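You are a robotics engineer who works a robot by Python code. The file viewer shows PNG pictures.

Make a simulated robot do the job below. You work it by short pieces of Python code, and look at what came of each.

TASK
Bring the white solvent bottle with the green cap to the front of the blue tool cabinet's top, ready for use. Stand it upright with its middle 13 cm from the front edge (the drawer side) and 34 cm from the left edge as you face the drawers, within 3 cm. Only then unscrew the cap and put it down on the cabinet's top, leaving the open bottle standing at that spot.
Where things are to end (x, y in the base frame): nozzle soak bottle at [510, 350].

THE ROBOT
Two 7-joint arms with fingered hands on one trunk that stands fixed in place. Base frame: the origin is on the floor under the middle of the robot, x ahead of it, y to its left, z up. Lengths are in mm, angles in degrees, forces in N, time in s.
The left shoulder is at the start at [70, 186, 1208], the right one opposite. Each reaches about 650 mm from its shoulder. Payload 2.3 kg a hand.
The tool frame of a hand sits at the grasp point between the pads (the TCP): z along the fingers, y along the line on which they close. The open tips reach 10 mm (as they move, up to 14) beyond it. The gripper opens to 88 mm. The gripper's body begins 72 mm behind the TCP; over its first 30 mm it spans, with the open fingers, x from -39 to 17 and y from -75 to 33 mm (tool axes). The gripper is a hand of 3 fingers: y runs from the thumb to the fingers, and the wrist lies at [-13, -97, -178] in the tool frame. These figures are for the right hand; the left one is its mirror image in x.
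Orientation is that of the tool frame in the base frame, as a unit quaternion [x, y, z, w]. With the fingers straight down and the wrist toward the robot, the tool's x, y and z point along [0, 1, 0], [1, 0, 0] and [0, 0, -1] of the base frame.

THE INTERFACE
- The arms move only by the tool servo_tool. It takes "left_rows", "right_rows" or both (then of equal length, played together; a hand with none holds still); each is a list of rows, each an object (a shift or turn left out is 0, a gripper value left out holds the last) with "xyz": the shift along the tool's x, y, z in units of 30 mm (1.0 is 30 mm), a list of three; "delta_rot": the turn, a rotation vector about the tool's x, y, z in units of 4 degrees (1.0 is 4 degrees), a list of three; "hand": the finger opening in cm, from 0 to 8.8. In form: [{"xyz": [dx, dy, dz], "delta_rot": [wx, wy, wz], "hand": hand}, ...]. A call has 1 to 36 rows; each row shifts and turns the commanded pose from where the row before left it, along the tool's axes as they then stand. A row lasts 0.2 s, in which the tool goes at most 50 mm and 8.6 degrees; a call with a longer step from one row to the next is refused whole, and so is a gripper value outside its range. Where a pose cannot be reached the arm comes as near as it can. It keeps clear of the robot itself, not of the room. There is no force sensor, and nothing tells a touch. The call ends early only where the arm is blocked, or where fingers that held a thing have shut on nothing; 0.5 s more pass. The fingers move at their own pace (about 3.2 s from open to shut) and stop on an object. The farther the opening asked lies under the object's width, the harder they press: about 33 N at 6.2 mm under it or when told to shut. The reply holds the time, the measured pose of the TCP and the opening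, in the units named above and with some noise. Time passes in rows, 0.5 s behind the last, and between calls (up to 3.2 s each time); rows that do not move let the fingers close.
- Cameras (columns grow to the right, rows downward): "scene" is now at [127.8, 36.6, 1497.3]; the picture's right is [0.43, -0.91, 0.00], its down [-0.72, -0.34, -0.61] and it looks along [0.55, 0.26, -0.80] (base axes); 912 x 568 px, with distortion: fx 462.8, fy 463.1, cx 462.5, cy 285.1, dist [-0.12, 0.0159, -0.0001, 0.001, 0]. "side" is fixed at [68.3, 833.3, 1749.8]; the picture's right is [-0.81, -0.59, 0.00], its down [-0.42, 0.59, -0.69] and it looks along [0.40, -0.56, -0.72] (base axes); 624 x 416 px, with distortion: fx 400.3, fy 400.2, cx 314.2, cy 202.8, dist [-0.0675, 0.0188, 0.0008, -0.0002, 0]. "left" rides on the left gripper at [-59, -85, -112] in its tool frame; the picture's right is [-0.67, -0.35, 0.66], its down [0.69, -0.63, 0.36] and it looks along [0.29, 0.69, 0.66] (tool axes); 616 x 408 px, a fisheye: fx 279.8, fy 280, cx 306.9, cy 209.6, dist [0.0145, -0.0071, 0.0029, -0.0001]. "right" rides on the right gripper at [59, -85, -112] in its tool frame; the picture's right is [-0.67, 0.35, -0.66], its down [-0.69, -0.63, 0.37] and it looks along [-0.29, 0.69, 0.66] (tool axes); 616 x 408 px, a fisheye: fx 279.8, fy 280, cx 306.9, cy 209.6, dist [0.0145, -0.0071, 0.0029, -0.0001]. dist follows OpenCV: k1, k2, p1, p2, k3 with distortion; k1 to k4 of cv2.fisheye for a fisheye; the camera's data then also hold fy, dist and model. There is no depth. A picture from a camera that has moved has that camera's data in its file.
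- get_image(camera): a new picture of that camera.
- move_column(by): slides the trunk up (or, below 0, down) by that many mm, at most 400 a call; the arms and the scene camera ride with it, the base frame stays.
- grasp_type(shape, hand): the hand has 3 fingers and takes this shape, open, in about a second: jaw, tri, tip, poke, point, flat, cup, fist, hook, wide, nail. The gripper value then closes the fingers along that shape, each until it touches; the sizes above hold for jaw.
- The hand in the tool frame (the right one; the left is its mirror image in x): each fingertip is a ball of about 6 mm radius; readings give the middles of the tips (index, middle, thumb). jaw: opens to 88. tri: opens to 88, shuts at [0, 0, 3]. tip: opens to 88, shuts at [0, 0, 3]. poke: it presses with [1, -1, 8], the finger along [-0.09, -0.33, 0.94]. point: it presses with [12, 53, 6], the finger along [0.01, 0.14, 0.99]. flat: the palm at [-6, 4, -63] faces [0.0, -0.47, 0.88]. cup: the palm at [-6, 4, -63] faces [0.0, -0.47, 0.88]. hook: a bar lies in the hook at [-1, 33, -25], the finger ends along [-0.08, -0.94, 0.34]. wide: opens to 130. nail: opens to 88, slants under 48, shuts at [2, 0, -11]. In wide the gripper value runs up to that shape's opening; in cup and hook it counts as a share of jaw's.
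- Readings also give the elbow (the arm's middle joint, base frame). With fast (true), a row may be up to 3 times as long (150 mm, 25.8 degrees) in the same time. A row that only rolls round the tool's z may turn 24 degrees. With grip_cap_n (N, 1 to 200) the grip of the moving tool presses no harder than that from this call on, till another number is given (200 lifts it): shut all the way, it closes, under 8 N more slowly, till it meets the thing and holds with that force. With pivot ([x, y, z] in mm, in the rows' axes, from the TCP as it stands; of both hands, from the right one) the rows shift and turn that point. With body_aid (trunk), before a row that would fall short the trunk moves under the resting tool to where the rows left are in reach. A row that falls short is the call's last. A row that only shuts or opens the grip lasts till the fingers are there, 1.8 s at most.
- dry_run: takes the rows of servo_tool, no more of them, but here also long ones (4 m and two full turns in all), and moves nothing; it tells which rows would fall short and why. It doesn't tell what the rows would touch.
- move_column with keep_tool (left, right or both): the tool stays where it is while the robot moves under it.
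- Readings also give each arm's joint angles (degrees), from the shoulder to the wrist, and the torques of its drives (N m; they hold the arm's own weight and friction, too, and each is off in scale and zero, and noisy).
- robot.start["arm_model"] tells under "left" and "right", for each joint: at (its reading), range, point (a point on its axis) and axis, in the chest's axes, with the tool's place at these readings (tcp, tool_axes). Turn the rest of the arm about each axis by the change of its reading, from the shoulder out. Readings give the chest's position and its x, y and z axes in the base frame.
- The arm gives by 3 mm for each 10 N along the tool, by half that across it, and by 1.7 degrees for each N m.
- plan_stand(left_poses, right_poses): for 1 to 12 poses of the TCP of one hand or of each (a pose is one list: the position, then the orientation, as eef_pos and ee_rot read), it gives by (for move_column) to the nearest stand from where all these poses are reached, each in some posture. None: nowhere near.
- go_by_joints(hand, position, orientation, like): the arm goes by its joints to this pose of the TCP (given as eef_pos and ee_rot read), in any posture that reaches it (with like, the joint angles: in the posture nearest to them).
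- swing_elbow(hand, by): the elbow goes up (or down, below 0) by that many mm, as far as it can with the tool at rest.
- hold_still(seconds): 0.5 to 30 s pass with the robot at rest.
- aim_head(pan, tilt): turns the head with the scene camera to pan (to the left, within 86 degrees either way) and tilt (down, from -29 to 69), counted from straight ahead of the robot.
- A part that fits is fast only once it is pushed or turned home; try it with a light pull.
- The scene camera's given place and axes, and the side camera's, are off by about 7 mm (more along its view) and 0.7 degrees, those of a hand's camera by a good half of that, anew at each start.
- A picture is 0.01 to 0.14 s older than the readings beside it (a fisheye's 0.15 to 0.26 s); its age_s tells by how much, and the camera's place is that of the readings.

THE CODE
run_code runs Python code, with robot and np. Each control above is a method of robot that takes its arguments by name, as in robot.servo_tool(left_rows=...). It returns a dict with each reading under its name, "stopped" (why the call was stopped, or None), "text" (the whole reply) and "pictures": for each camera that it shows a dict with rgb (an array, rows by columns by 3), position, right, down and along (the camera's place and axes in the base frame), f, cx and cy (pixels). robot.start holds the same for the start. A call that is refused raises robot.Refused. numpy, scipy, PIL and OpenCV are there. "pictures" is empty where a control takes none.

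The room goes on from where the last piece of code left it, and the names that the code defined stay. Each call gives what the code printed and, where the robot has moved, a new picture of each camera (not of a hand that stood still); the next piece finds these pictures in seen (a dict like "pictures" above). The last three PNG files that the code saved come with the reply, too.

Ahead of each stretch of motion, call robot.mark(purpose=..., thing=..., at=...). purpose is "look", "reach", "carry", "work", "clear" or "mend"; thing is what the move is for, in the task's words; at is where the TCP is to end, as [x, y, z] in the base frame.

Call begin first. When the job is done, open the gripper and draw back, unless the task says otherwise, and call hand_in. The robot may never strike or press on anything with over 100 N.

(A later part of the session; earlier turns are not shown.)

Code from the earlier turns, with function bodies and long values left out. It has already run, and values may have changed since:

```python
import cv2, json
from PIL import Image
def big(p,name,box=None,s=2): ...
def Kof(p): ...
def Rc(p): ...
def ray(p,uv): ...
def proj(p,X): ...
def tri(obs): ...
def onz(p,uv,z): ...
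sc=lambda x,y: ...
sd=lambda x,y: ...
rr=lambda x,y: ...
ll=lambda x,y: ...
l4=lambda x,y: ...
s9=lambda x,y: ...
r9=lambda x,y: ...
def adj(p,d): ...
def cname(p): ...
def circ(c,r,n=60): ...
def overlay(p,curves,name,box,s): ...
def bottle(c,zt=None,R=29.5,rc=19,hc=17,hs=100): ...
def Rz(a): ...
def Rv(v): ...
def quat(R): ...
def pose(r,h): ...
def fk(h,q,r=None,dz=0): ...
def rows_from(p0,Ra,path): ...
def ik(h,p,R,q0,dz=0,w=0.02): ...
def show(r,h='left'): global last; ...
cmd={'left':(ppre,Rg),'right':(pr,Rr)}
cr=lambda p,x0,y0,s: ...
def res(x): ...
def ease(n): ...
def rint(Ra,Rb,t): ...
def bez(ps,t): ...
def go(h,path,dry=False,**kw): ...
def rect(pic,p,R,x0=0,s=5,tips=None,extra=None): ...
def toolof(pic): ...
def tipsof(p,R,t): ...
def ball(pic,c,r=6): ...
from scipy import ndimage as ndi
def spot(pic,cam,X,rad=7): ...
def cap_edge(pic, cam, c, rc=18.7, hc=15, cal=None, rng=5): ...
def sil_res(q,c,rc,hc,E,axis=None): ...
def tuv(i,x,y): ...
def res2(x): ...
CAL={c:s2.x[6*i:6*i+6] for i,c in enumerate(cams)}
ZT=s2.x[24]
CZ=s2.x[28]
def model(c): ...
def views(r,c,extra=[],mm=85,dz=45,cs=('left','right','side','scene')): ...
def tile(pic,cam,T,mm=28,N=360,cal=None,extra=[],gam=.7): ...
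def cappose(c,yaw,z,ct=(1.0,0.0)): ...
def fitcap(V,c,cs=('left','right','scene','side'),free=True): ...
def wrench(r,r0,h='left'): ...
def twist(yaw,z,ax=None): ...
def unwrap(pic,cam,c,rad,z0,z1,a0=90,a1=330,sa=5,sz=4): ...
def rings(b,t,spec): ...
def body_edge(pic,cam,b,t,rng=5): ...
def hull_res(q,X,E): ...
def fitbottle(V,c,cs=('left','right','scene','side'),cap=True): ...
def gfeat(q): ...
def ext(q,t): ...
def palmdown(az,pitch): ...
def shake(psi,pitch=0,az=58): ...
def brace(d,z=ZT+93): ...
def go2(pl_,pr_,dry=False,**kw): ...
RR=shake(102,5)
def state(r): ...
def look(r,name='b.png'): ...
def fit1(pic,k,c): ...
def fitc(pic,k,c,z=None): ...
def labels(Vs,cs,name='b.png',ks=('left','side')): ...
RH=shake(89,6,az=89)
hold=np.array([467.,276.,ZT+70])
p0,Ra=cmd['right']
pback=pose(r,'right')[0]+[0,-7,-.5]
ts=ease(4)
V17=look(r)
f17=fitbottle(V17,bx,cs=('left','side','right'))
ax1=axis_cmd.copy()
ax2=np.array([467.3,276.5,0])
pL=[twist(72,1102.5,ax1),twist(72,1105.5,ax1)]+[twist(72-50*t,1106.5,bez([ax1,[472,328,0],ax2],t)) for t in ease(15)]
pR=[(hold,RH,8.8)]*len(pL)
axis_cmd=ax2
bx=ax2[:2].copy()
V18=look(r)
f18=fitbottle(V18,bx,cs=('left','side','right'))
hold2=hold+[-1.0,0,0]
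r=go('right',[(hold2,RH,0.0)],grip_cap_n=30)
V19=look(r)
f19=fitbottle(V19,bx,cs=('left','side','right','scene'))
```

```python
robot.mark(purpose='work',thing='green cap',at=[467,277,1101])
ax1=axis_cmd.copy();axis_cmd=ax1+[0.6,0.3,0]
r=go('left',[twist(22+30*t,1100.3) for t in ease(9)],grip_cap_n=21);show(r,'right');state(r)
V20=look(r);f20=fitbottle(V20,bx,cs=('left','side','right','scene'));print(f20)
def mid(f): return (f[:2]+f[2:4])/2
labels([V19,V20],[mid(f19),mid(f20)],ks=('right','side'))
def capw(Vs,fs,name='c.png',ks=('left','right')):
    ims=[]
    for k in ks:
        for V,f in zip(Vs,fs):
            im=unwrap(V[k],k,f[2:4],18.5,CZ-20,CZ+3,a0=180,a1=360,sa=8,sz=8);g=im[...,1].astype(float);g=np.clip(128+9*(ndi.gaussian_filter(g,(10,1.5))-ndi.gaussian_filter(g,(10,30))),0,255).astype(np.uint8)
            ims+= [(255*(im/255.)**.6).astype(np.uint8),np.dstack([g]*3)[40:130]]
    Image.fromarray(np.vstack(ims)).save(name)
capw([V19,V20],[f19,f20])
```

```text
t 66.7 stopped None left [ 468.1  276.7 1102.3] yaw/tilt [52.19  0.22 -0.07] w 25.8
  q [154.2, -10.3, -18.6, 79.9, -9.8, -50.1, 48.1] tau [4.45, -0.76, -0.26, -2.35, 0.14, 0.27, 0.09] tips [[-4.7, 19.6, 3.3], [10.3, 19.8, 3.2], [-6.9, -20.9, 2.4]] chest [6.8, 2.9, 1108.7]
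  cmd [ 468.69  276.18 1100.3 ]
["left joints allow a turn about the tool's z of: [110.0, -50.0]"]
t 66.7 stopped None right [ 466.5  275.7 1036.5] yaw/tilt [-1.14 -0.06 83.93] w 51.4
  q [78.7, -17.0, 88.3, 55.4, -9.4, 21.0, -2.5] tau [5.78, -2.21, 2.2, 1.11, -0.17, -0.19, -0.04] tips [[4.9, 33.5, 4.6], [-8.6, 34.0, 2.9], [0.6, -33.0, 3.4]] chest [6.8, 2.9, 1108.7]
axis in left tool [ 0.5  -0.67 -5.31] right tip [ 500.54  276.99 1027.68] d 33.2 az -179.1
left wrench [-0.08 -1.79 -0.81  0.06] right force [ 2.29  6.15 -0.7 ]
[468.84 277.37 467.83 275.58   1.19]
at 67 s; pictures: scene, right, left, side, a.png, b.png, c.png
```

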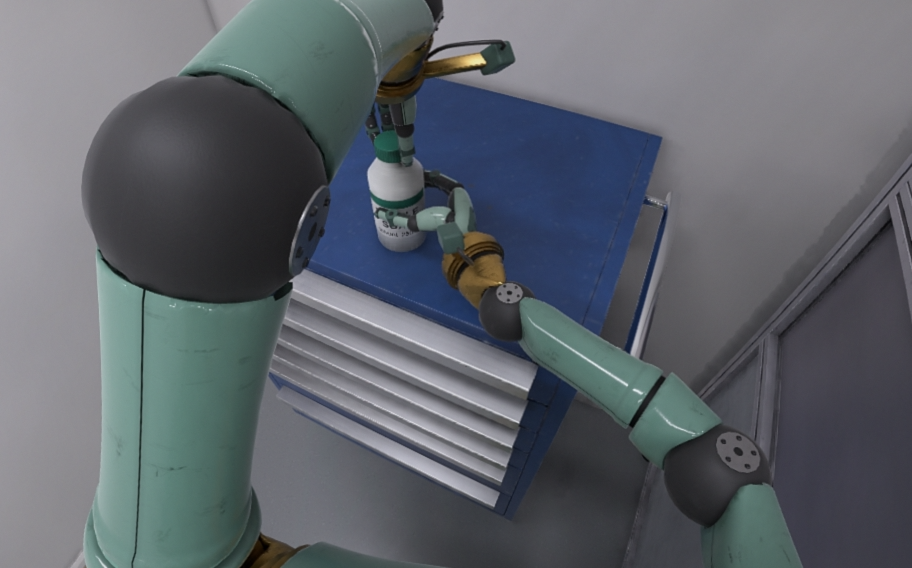

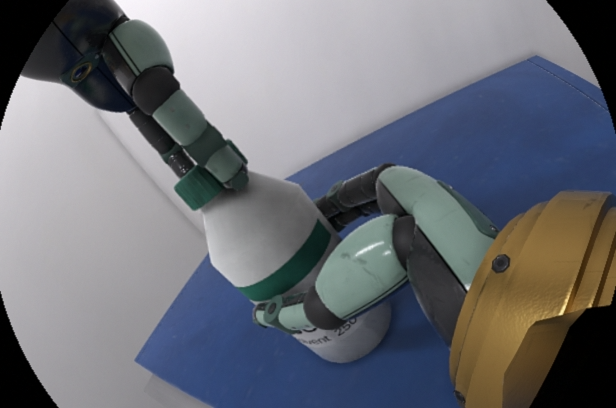

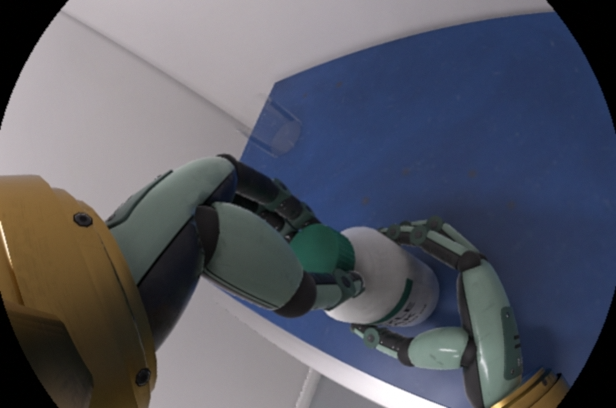

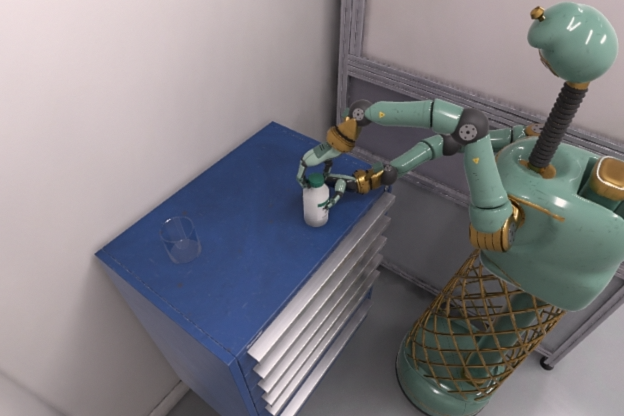

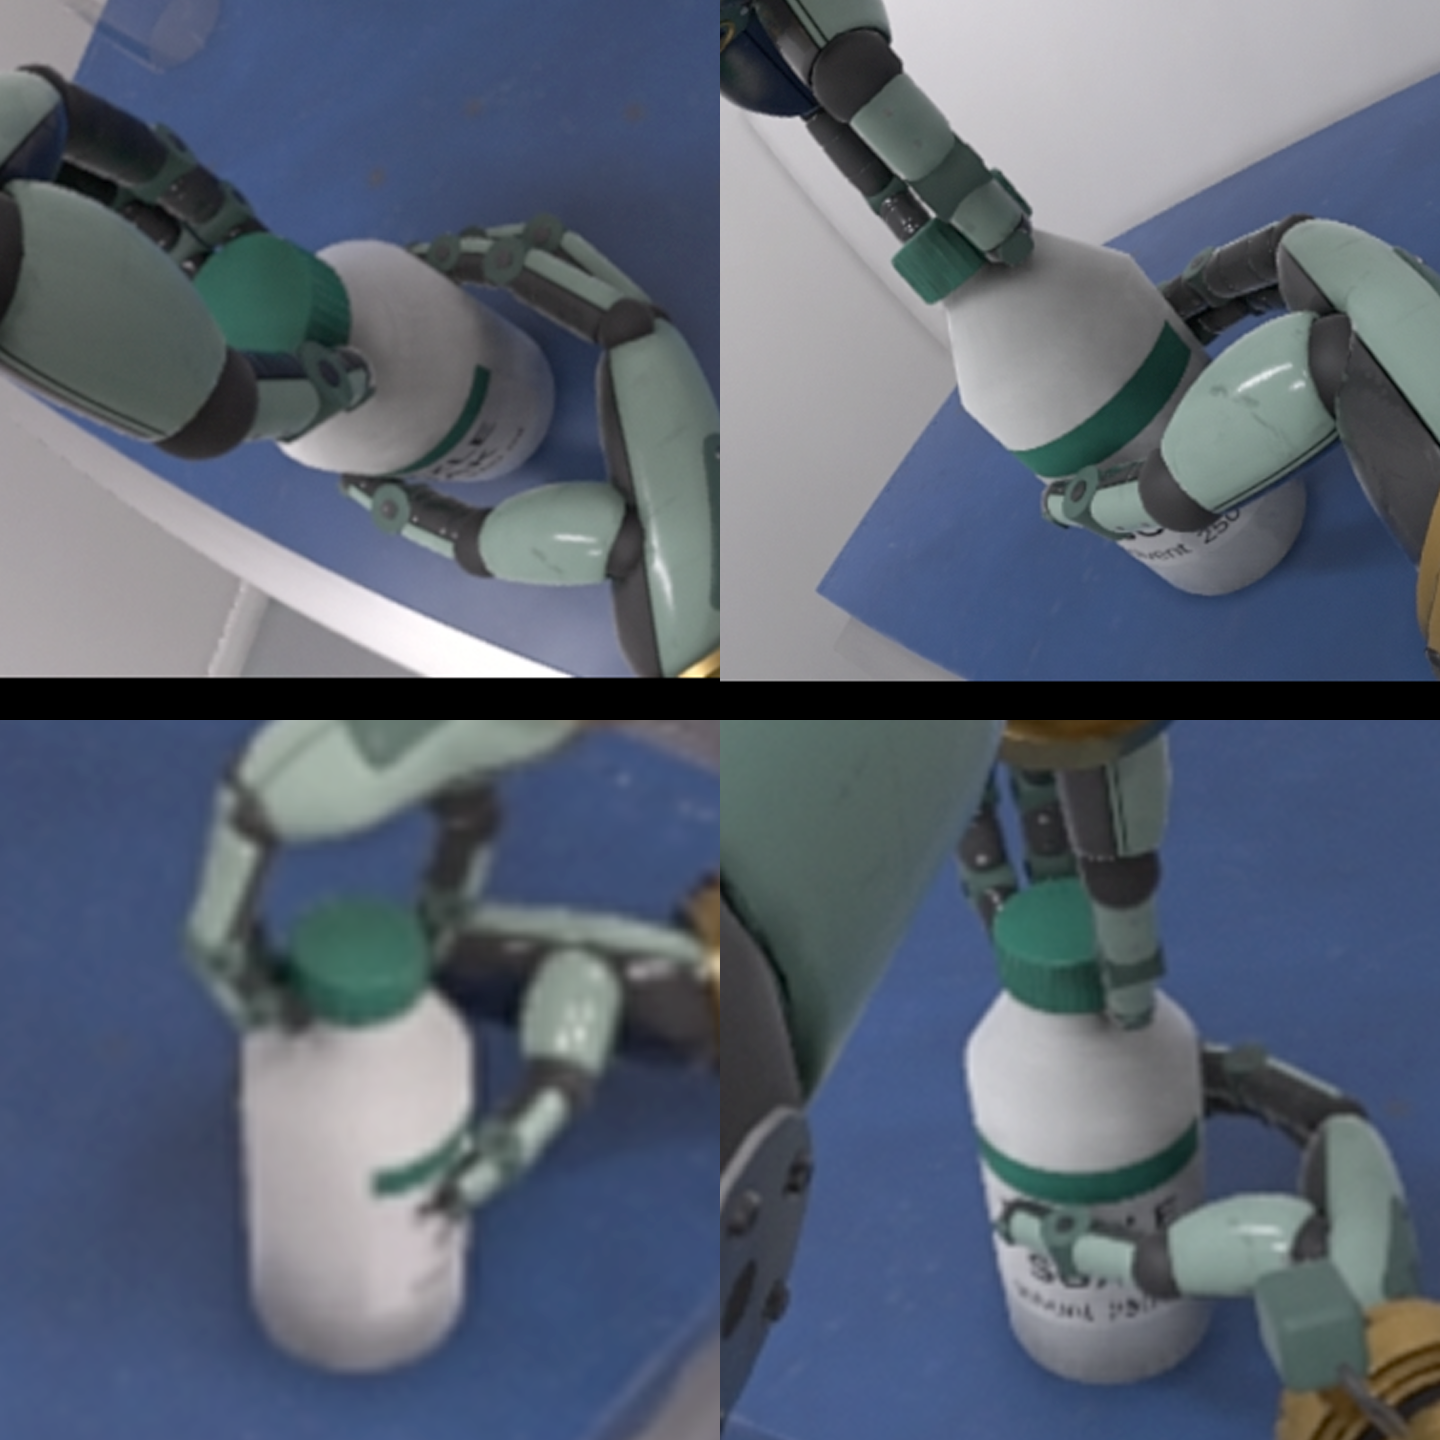

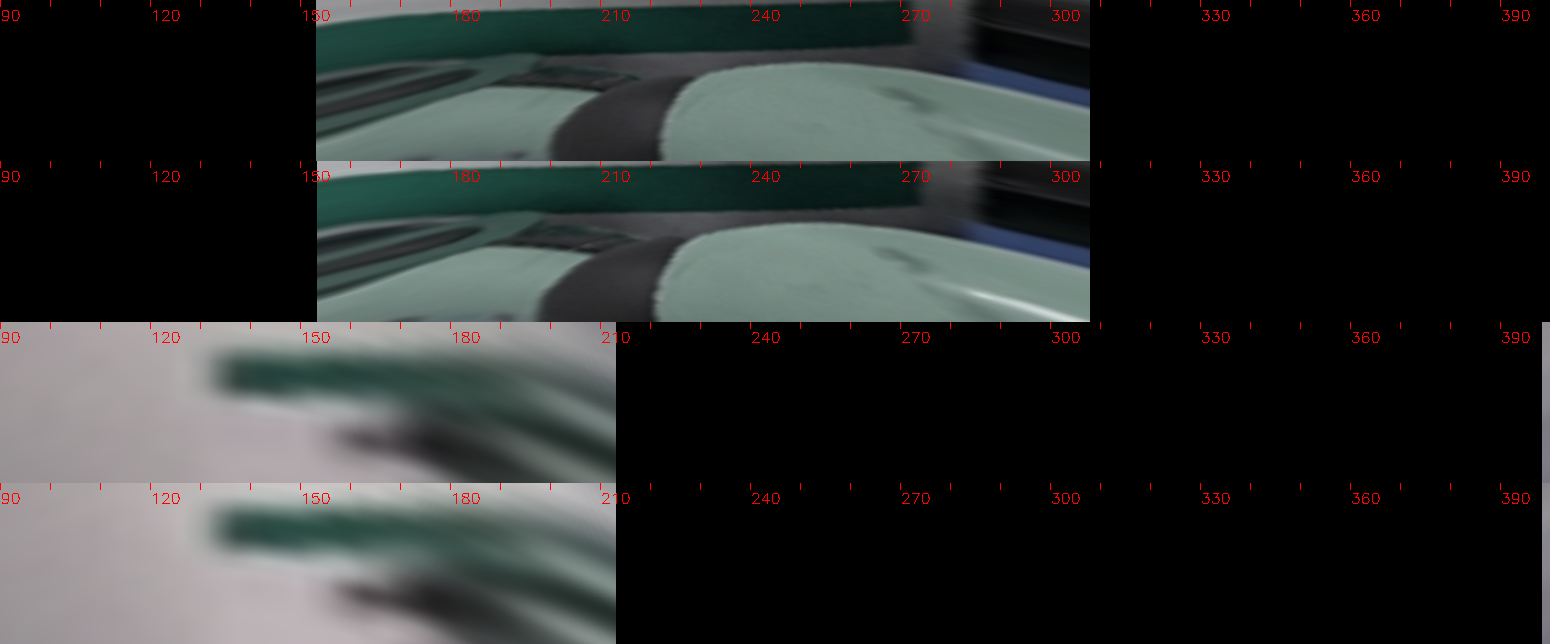

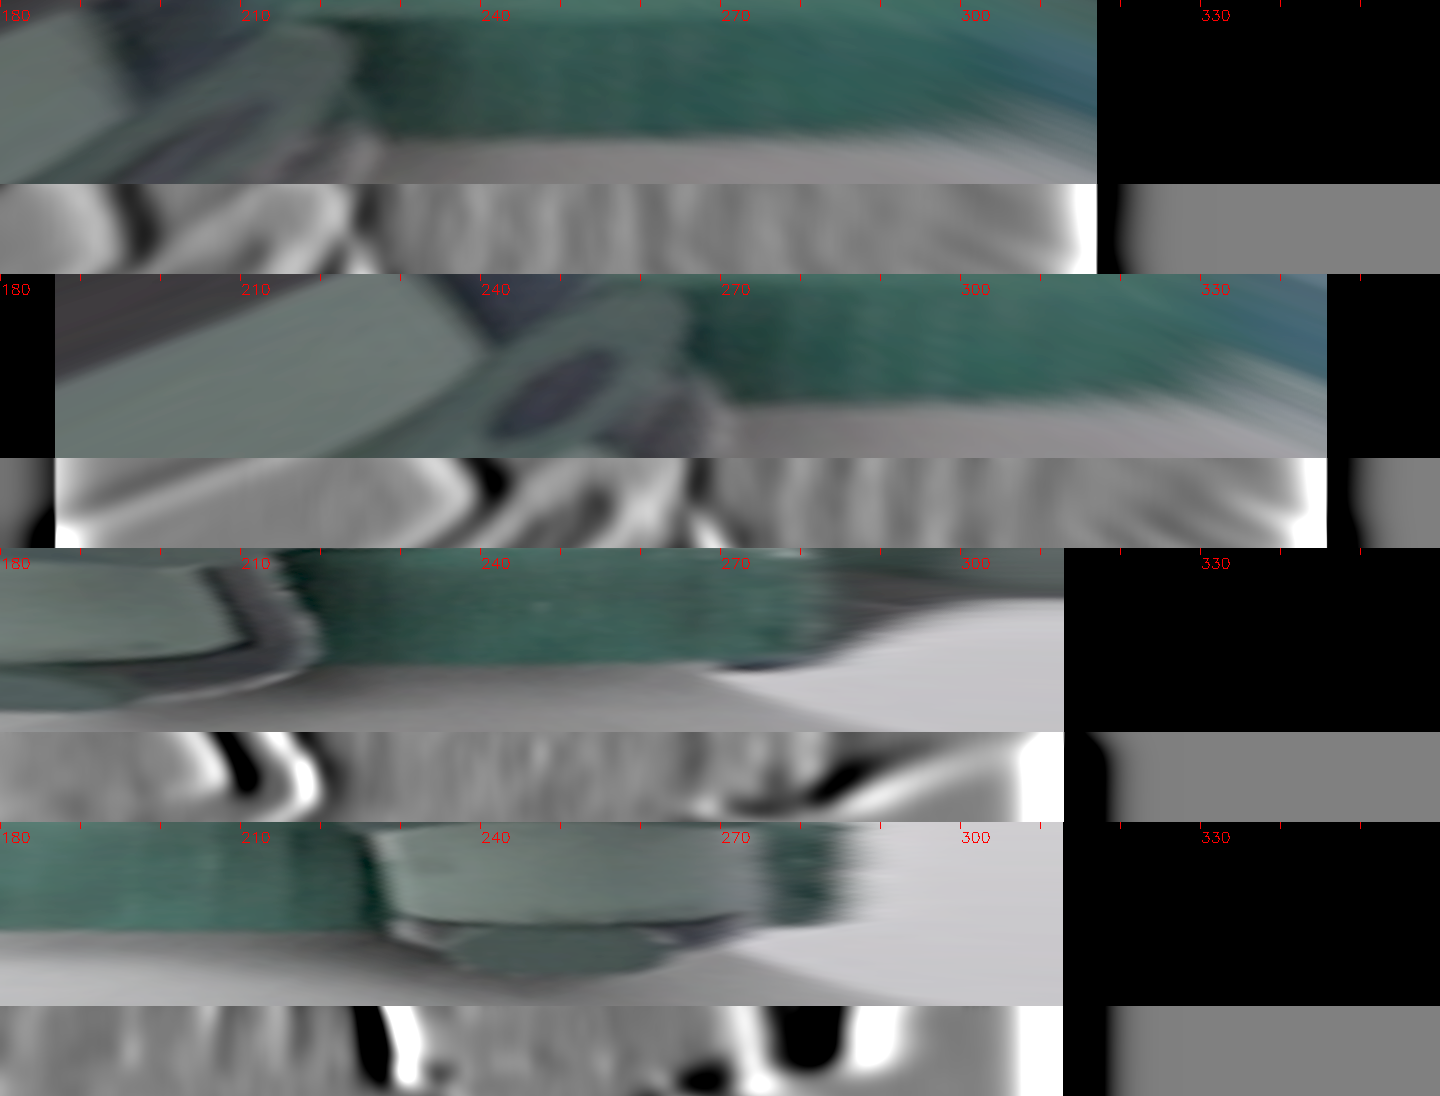

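```python
robot.mark(purpose='clear',thing='white solvent bottle (right hand lets go)',at=[467,276,1036])
r=go2([twist(52,1101),twist(52,1101.3)],[(hold2,RH,8.8),(hold2,RH,8.8)],grip_cap_n=14)
if r['right_width']<80: r=go('right',[(hold2,RH,8.8)]);show(r)
state(r)
V21=look(r);f21=fitbottle(V21,bx,cs=('left','side','right','scene'));print(f21)
```

```text
t 68.6 stopped None left [ 467.6  276.2 1102.5] yaw/tilt [52.19  0.25  0.03] w 27.8
  q [154.5, -10.5, -18.5, 80.2, -9.8, -50.2, 48.1] tau [6.3, -0.56, -0.68, -2.31, -0.16, 0.54, 0.04] tips [[-6.0, 18.7, 2.8], [9.6, 21.1, 4.1], [1.0, -23.2, 2.5]] chest [6.4, 2.8, 1108.2]
  cmd [ 468.69  276.18 1101.3 ] elbow [186.2, 152.8, 1304.9]
t 68.6 stopped None right [ 466.5  275.3 1035.6] yaw/tilt [-1.1   0.11 83.98] w 80.6
  q [78.7, -17.1, 88.3, 55.5, -9.4, 21.3, -2.5] tau [6.53, -0.42, 2.45, 0.73, -0.2, 0.09, -0.02] tips [[5.0, 47.6, 2.6], [-10.0, 50.2, 2.5], [0.3, -49.8, 1.6]] chest [6.4, 2.8, 1108.2]
  cmd [ 466.   276.  1036.1] elbow [279.7, -99.3, 1062.3]
["left joints allow a turn about the tool's z of: [110.0, -50.0]", "right joints allow a turn about the tool's z of: [20.0, 0.0]"]
axis in left tool [ 0.42  0.03 -5.12] right tip [ 516.7   275.78 1025.29] d 49.4 az 179.2
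left wrench [ 0.44 -0.33  0.4  -0.02] right force [-0.47 -1.63  0.61]
[466.49 276.63 465.54 276.43   0.85]
at 69 s; pictures: scene, right, side, a.png
```

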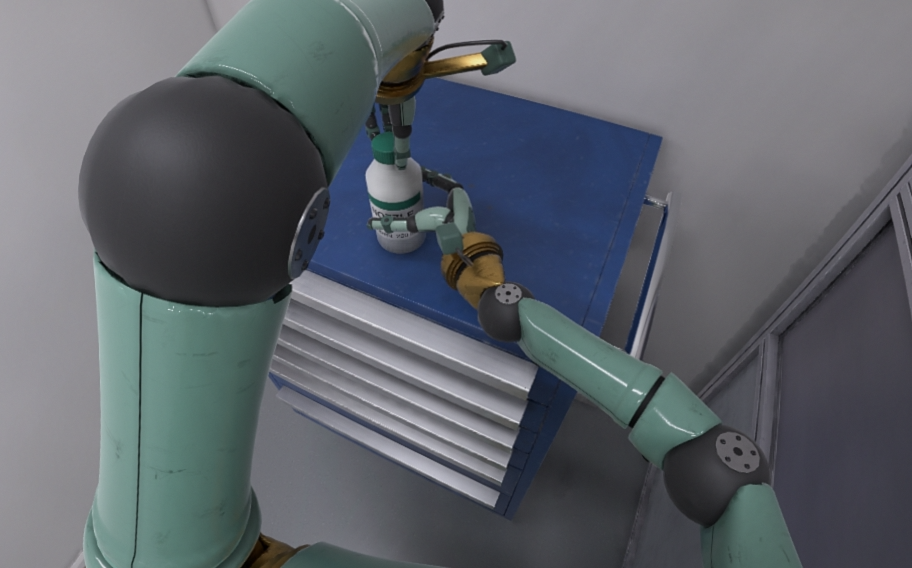

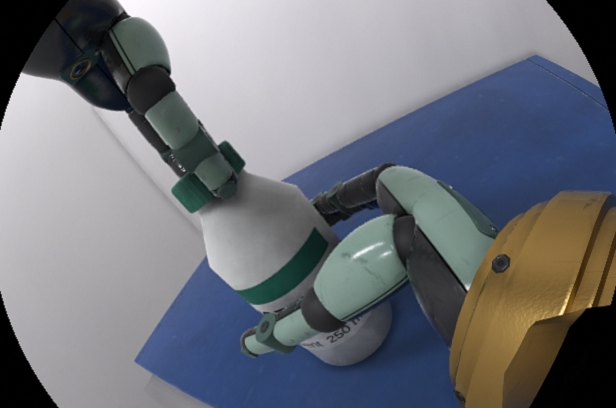

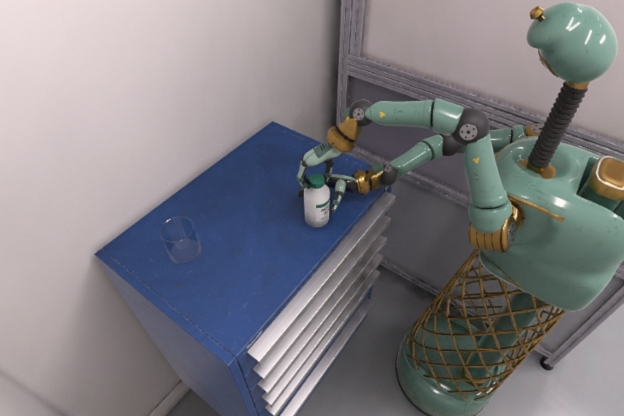

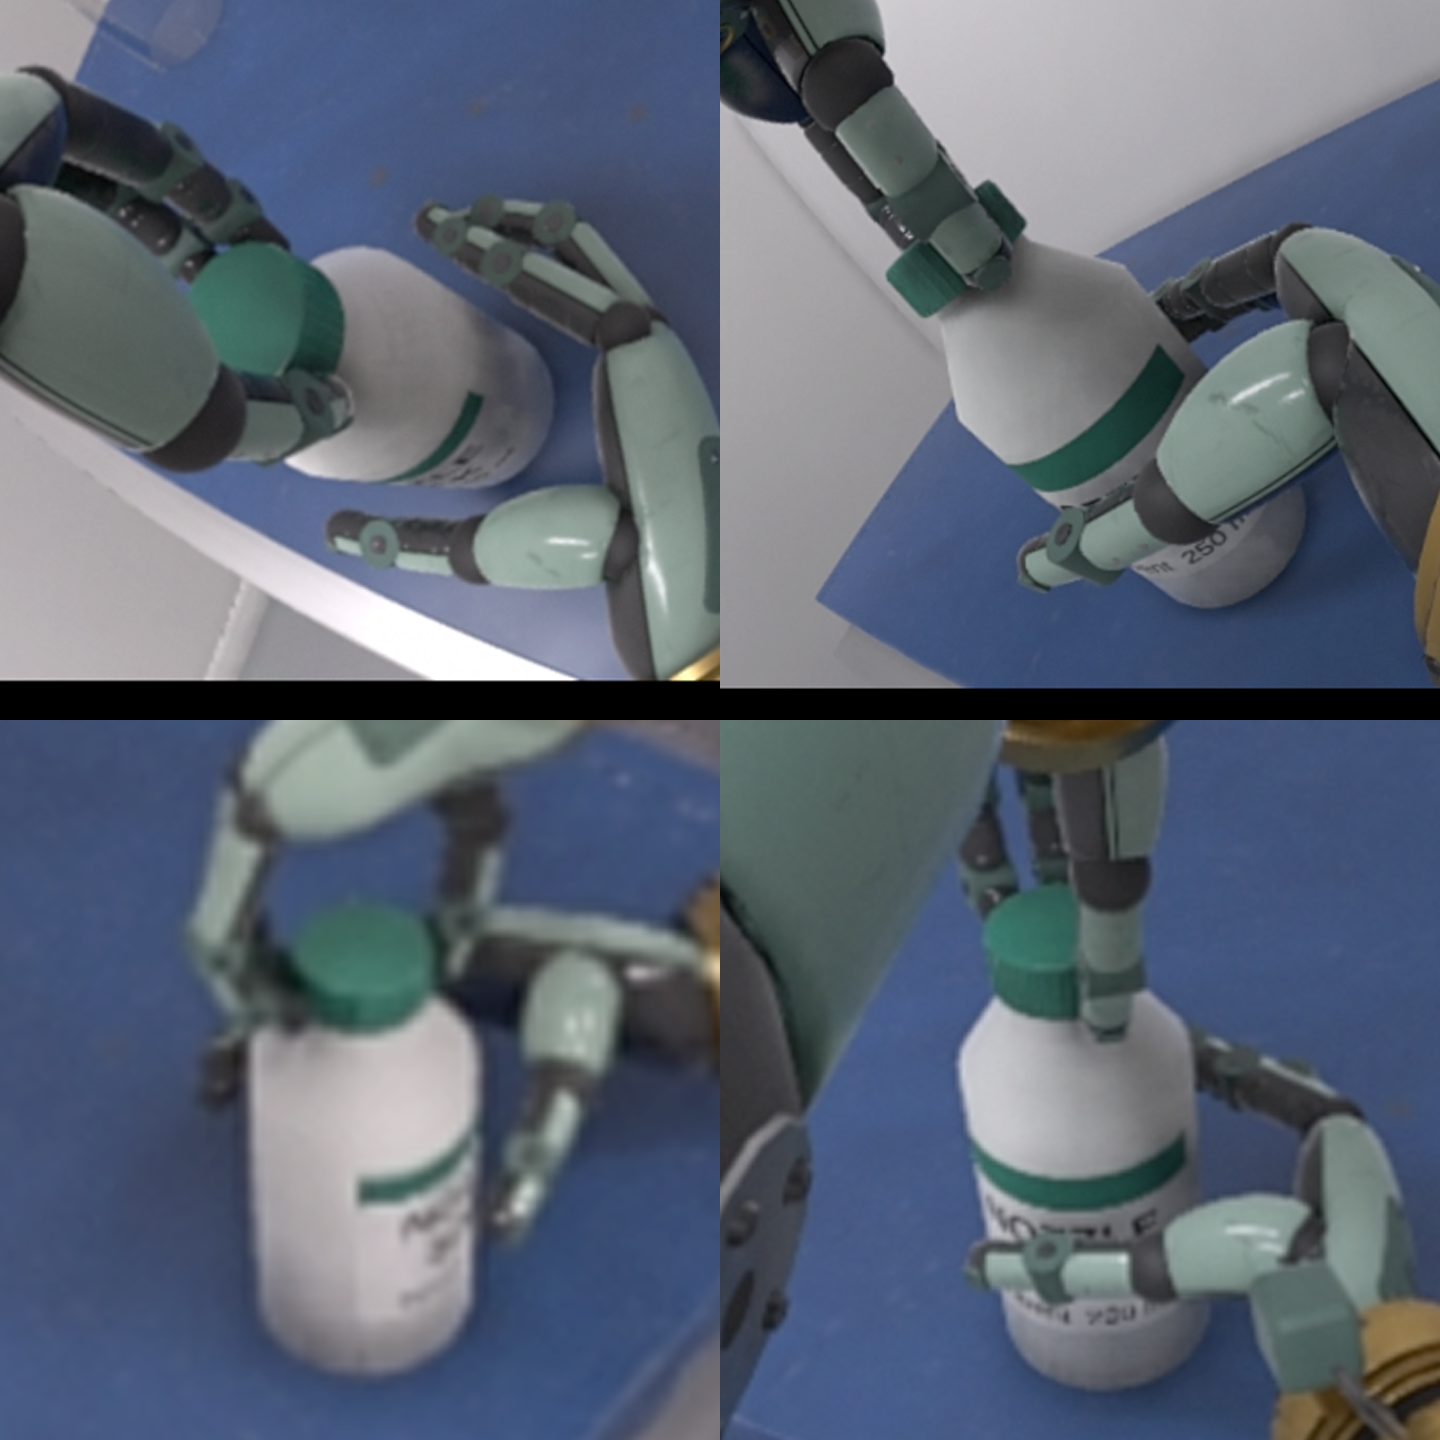

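```python
def side_view(pic,cam,c,z0=1060,z1=1120,s=10,hw=38):
    q=adj(pic,CAL[cam]);d=np.r_[c[:2],0]-np.r_[q['position'][:2],0];d/=np.linalg.norm(d);u=np.array([d[1],-d[0],0])
    U,Z=np.meshgrid(np.arange(-hw,hw,1/s),np.arange(z1,z0,-1/s));X=np.r_[c[:2],0]+np.outer(U.ravel(),u)+np.outer(Z.ravel(),[0,0,1])
    uv=proj(q,X).astype(np.float32).reshape(*U.shape,2);im=cv2.remap(pic['rgb'],uv[...,0],uv[...,1],cv2.INTER_CUBIC);im=(255*(im/255.)**.65).astype(np.uint8)
    for z in range(z0,z1,5):
        for x in range(0,im.shape[1],25): cv2.circle(im,(x,int((z1-z)*s)),1,(255,0,0),-1)
        if z%10==0: cv2.putText(im,str(z),(0,int((z1-z)*s)),0,.45,(255,0,0),1)
    return im
ims=[side_view(W['right'],'right',f[2:4],z0=1045,z1=1118) for W,f in((V17,f17),(V19,f19),(V20,f20),(V21,f21))]
Image.fromarray(np.vstack([np.hstack(ims[:2]),np.hstack(ims[2:])])).save('a.png')
```

```text
at 69 s; pictures: a.png
```

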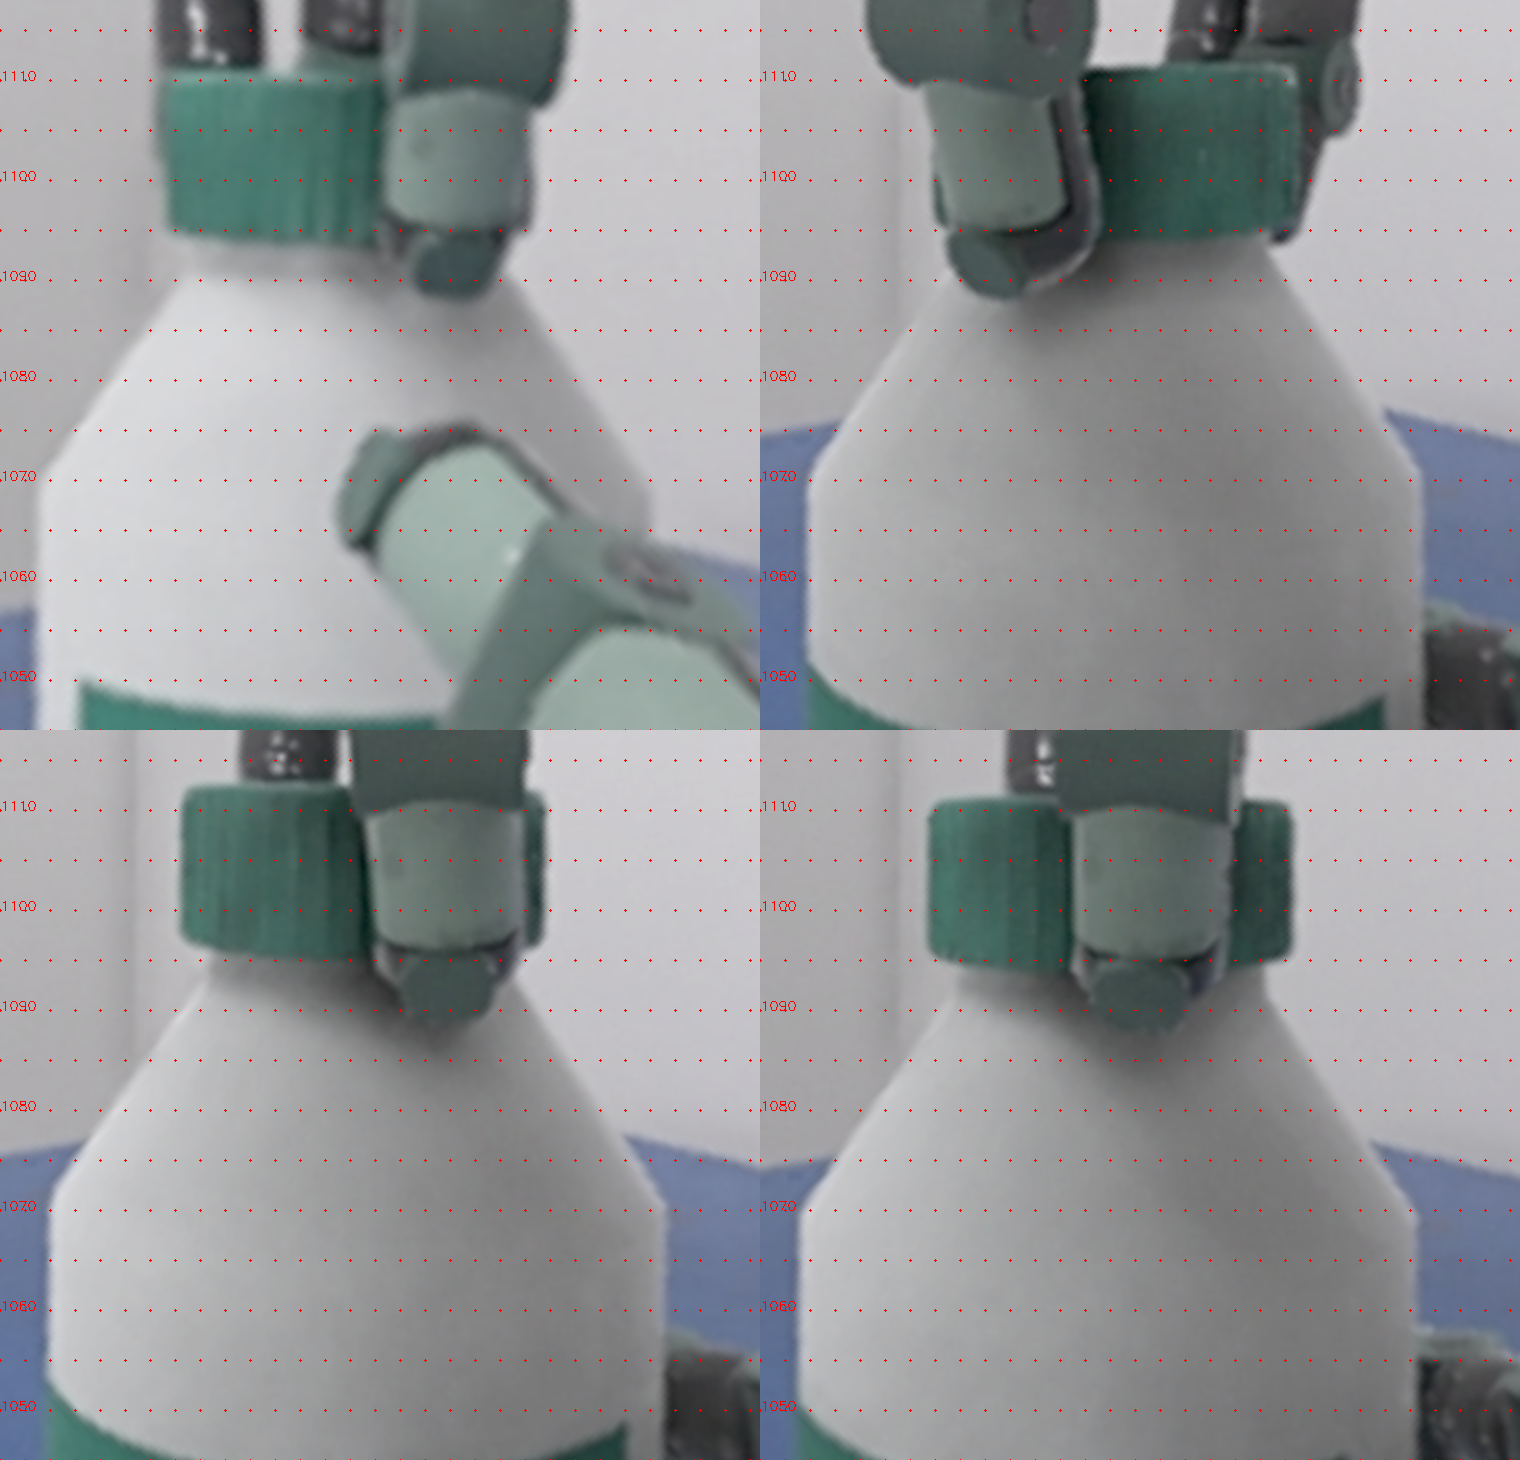

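```python
ax1=axis_cmd.copy();ax2=np.array([507.5,342.5,0])
pL=[twist(52,1103.5,ax1),twist(52,1106.5,ax1)]+[twist(52-7*t,1107.5,bez([ax1,[473,328,0],ax2],t)) for t in ease(13)]
robot.mark(purpose='carry',thing='white solvent bottle with the green cap',at=[507,343,1102])
r=go('left',pL+[twist(45,z,ax2) for z in(1106,1103.5,1101.5,1100.8)],grip_cap_n=15);axis_cmd=ax2;bx=ax2[:2]-[1.5,0];state(r)
V22=look(r);f22=fitbottle(V22,bx,cs=('left','side','right'));print(f22)
```

```text
t 73.7 stopped None left [ 507.2  343.1 1100.5] yaw/tilt [44.82  0.06 -0.15] w 29.0
  q [144.2, 5.3, -18.8, 60.1, -12.6, -51.6, 33.6] tau [5.25, -0.79, -0.21, -2.33, -0.1, 0.17, -0.01] tips [[-6.0, 18.7, 2.8], [8.6, 20.8, 3.1], [1.0, -23.2, 2.5]] chest [6.4, 3.1, 1108.3]
  cmd [ 508.21  341.79 1100.8 ]
["left joints allow a turn about the tool's z of: [60.0, -30.0]"]
axis in left tool [ 0.4  -1.28 -7.11] right tip [ 516.43  275.53 1025.74] d 67.8 az 98.9
left wrench [-0.75 -0.12 -1.15 -0.02] right force [ 2.96  5.03 -0.16]
[507.15 345.22 506.37 344.67   1.14]
at 74 s; pictures: scene, left, side, a.png
```

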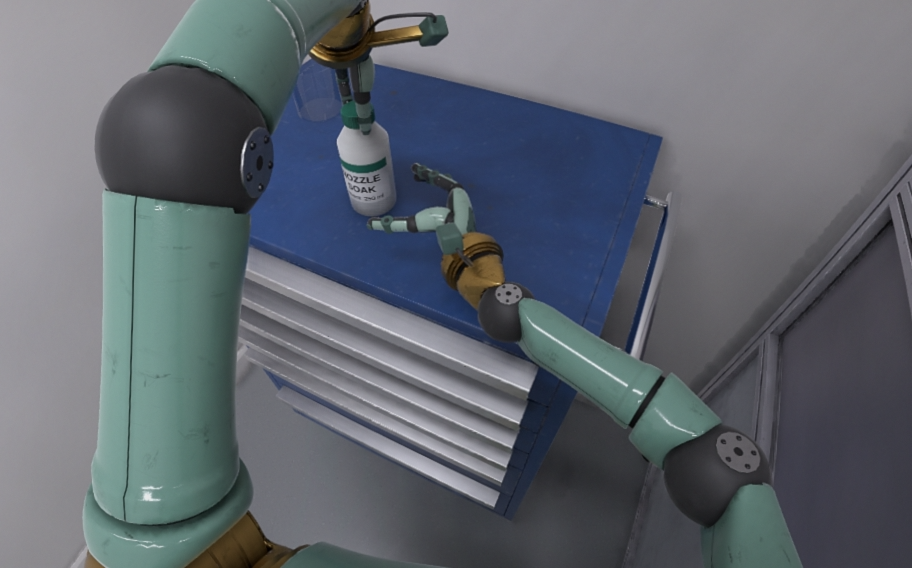

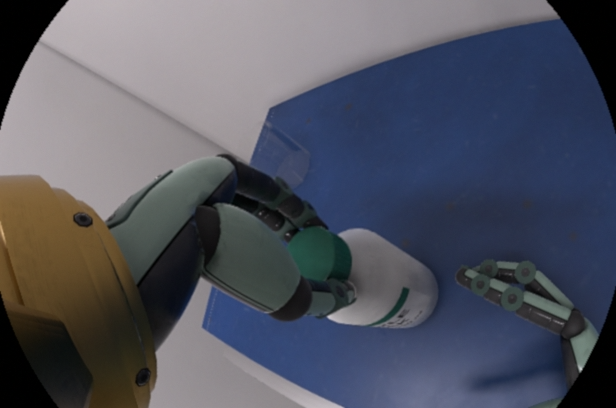

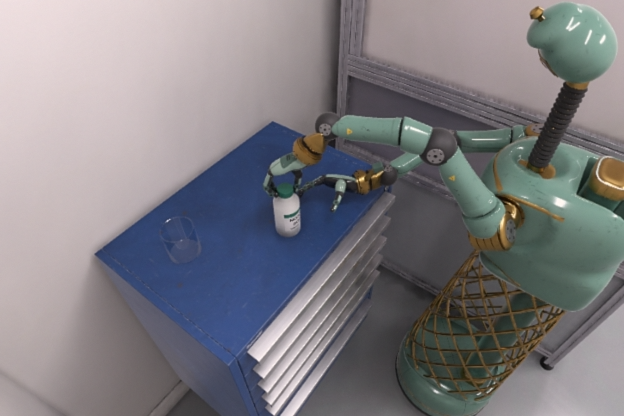

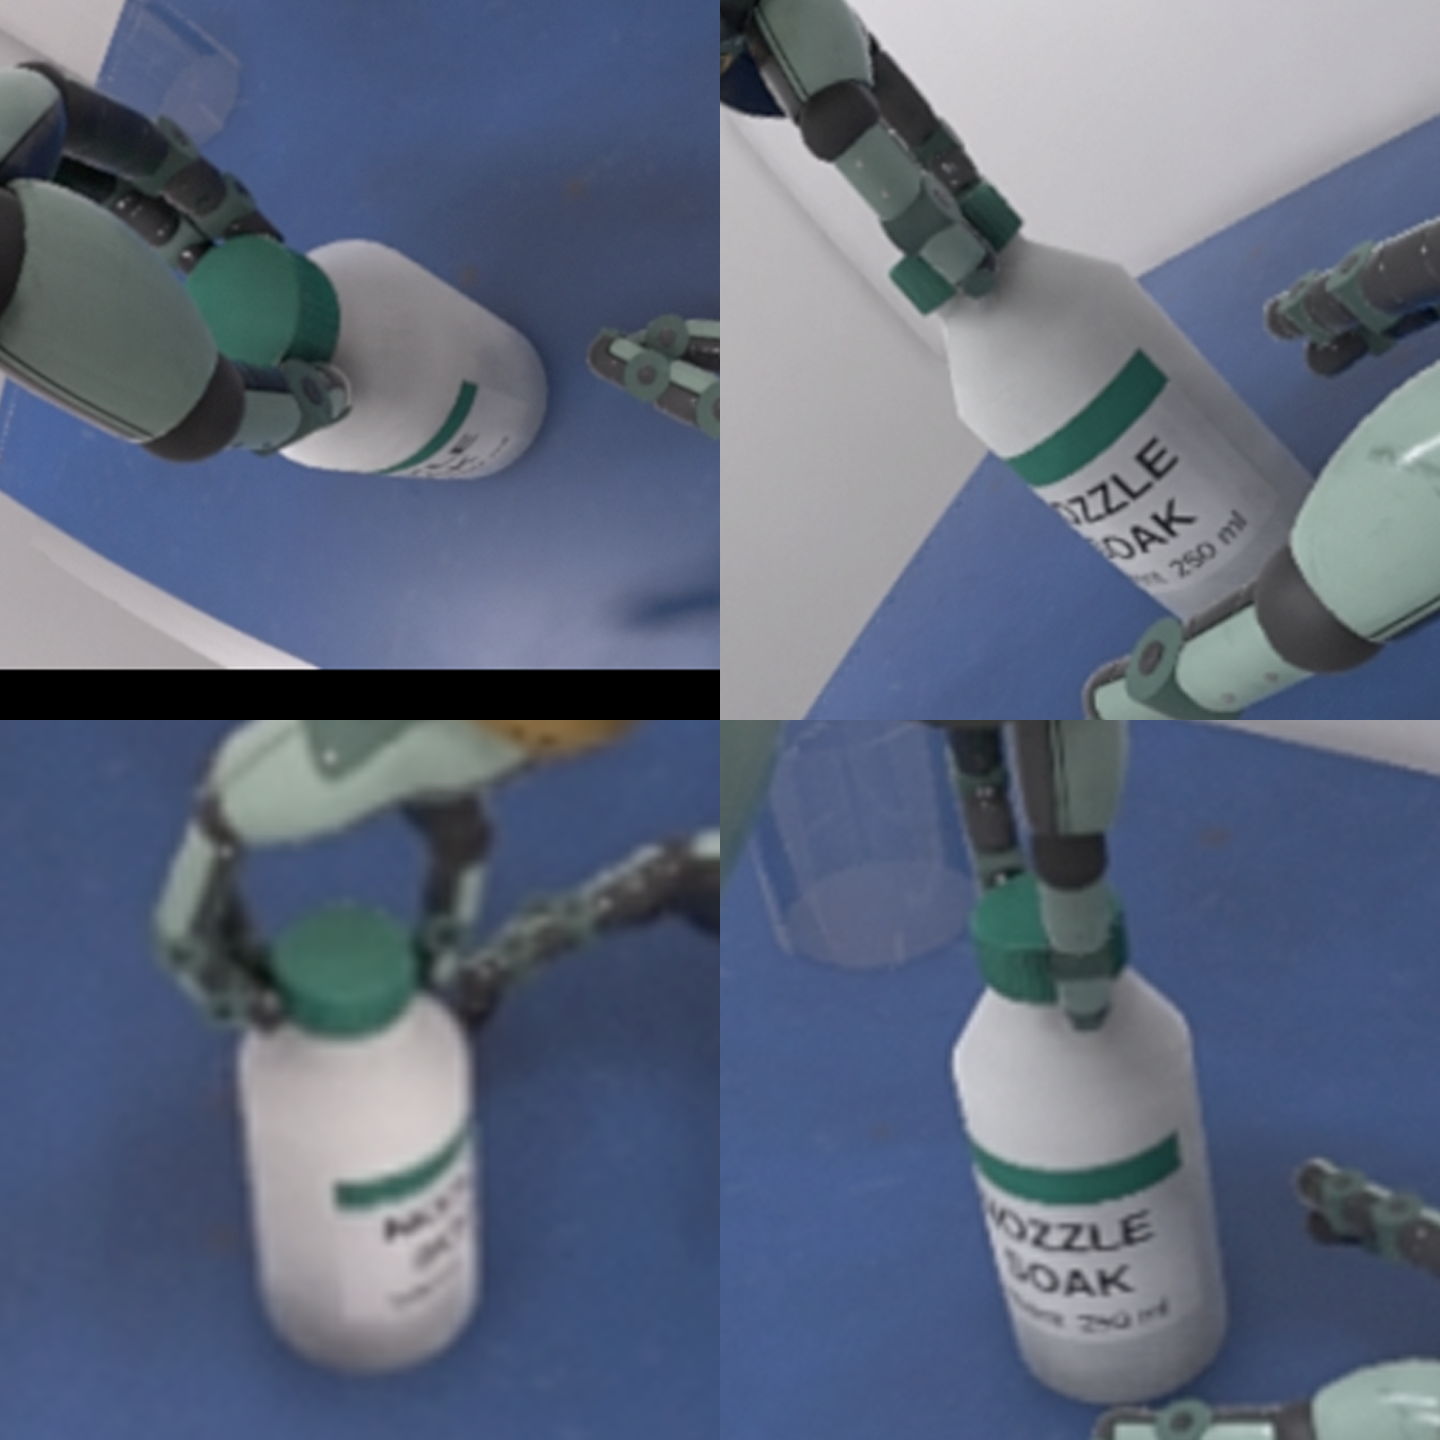

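```python
bx=np.array([506.4,344.6]);ax1=axis_cmd.copy();axis_cmd=np.array([507.3,344.0,0])
def rewind(y0,y1,z0,z1,ax1,n):
    return [twist(y0,z0,ax1)+(6.0,)]+[twist(y0+(y1-y0)*t,z0+(z1-z0)*t,ax1+(axis_cmd-ax1)*t) for t in trap(n)]
def trap(n):
    v=np.ones(n);v[:2]=[.35,.75];v[-3:]=[.8,.5,.2];return np.cumsum(v)/v.sum()
path=rewind(45,-17,1100.8,1104.5,ax1,11)
go('left',path+[twist(y,1099) for y in(-17,0,20,40,60,70,74)],dry=True)
robot.mark(purpose='reach',thing='green cap',at=[506,344,1104])
r=go('left',path);state(r)
V23=look(r);f23=fitbottle(V23,bx);print(f23, fitc(V23['left'],'left',bx))
```

```text
every row is in reach
left fingertips at the last pose, as now bent (base frame): [[519.0, 361.0, 1096.0], [505.0, 367.0, 1096.0], [502.0, 323.0, 1096.0]]
t 80.6 stopped None left [ 506.9  343.3 1104.4] yaw/tilt [-17.09   0.02  -0.41] w 60.5
  q [138.1, 32.7, 13.1, 39.4, -11.3, -66.9, -37.6] tau [6.12, -2.49, 0.91, -2.22, 0.22, 0.23, -0.02] tips [[-5.1, 36.1, 2.2], [9.0, 36.7, 3.5], [-1.1, -36.6, 2.9]] chest [5.8, 3.6, 1107.8]
  cmd [ 507.01  343.04 1104.5 ]
["left joints allow a turn about the tool's z of: [0.0, -90.0]"]
axis in left tool [ 1.07 -0.86 -3.22] right tip [ 516.53  275.93 1025.64] d 69.4 az 98.4
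left wrench [-0.74  0.59  0.35 -0.04] right force [0.45 0.21 0.34]
[506.12 343.6  505.42 343.42   0.03] [505.11 343.54]
at 81 s; pictures: scene, left, side, a.png
```

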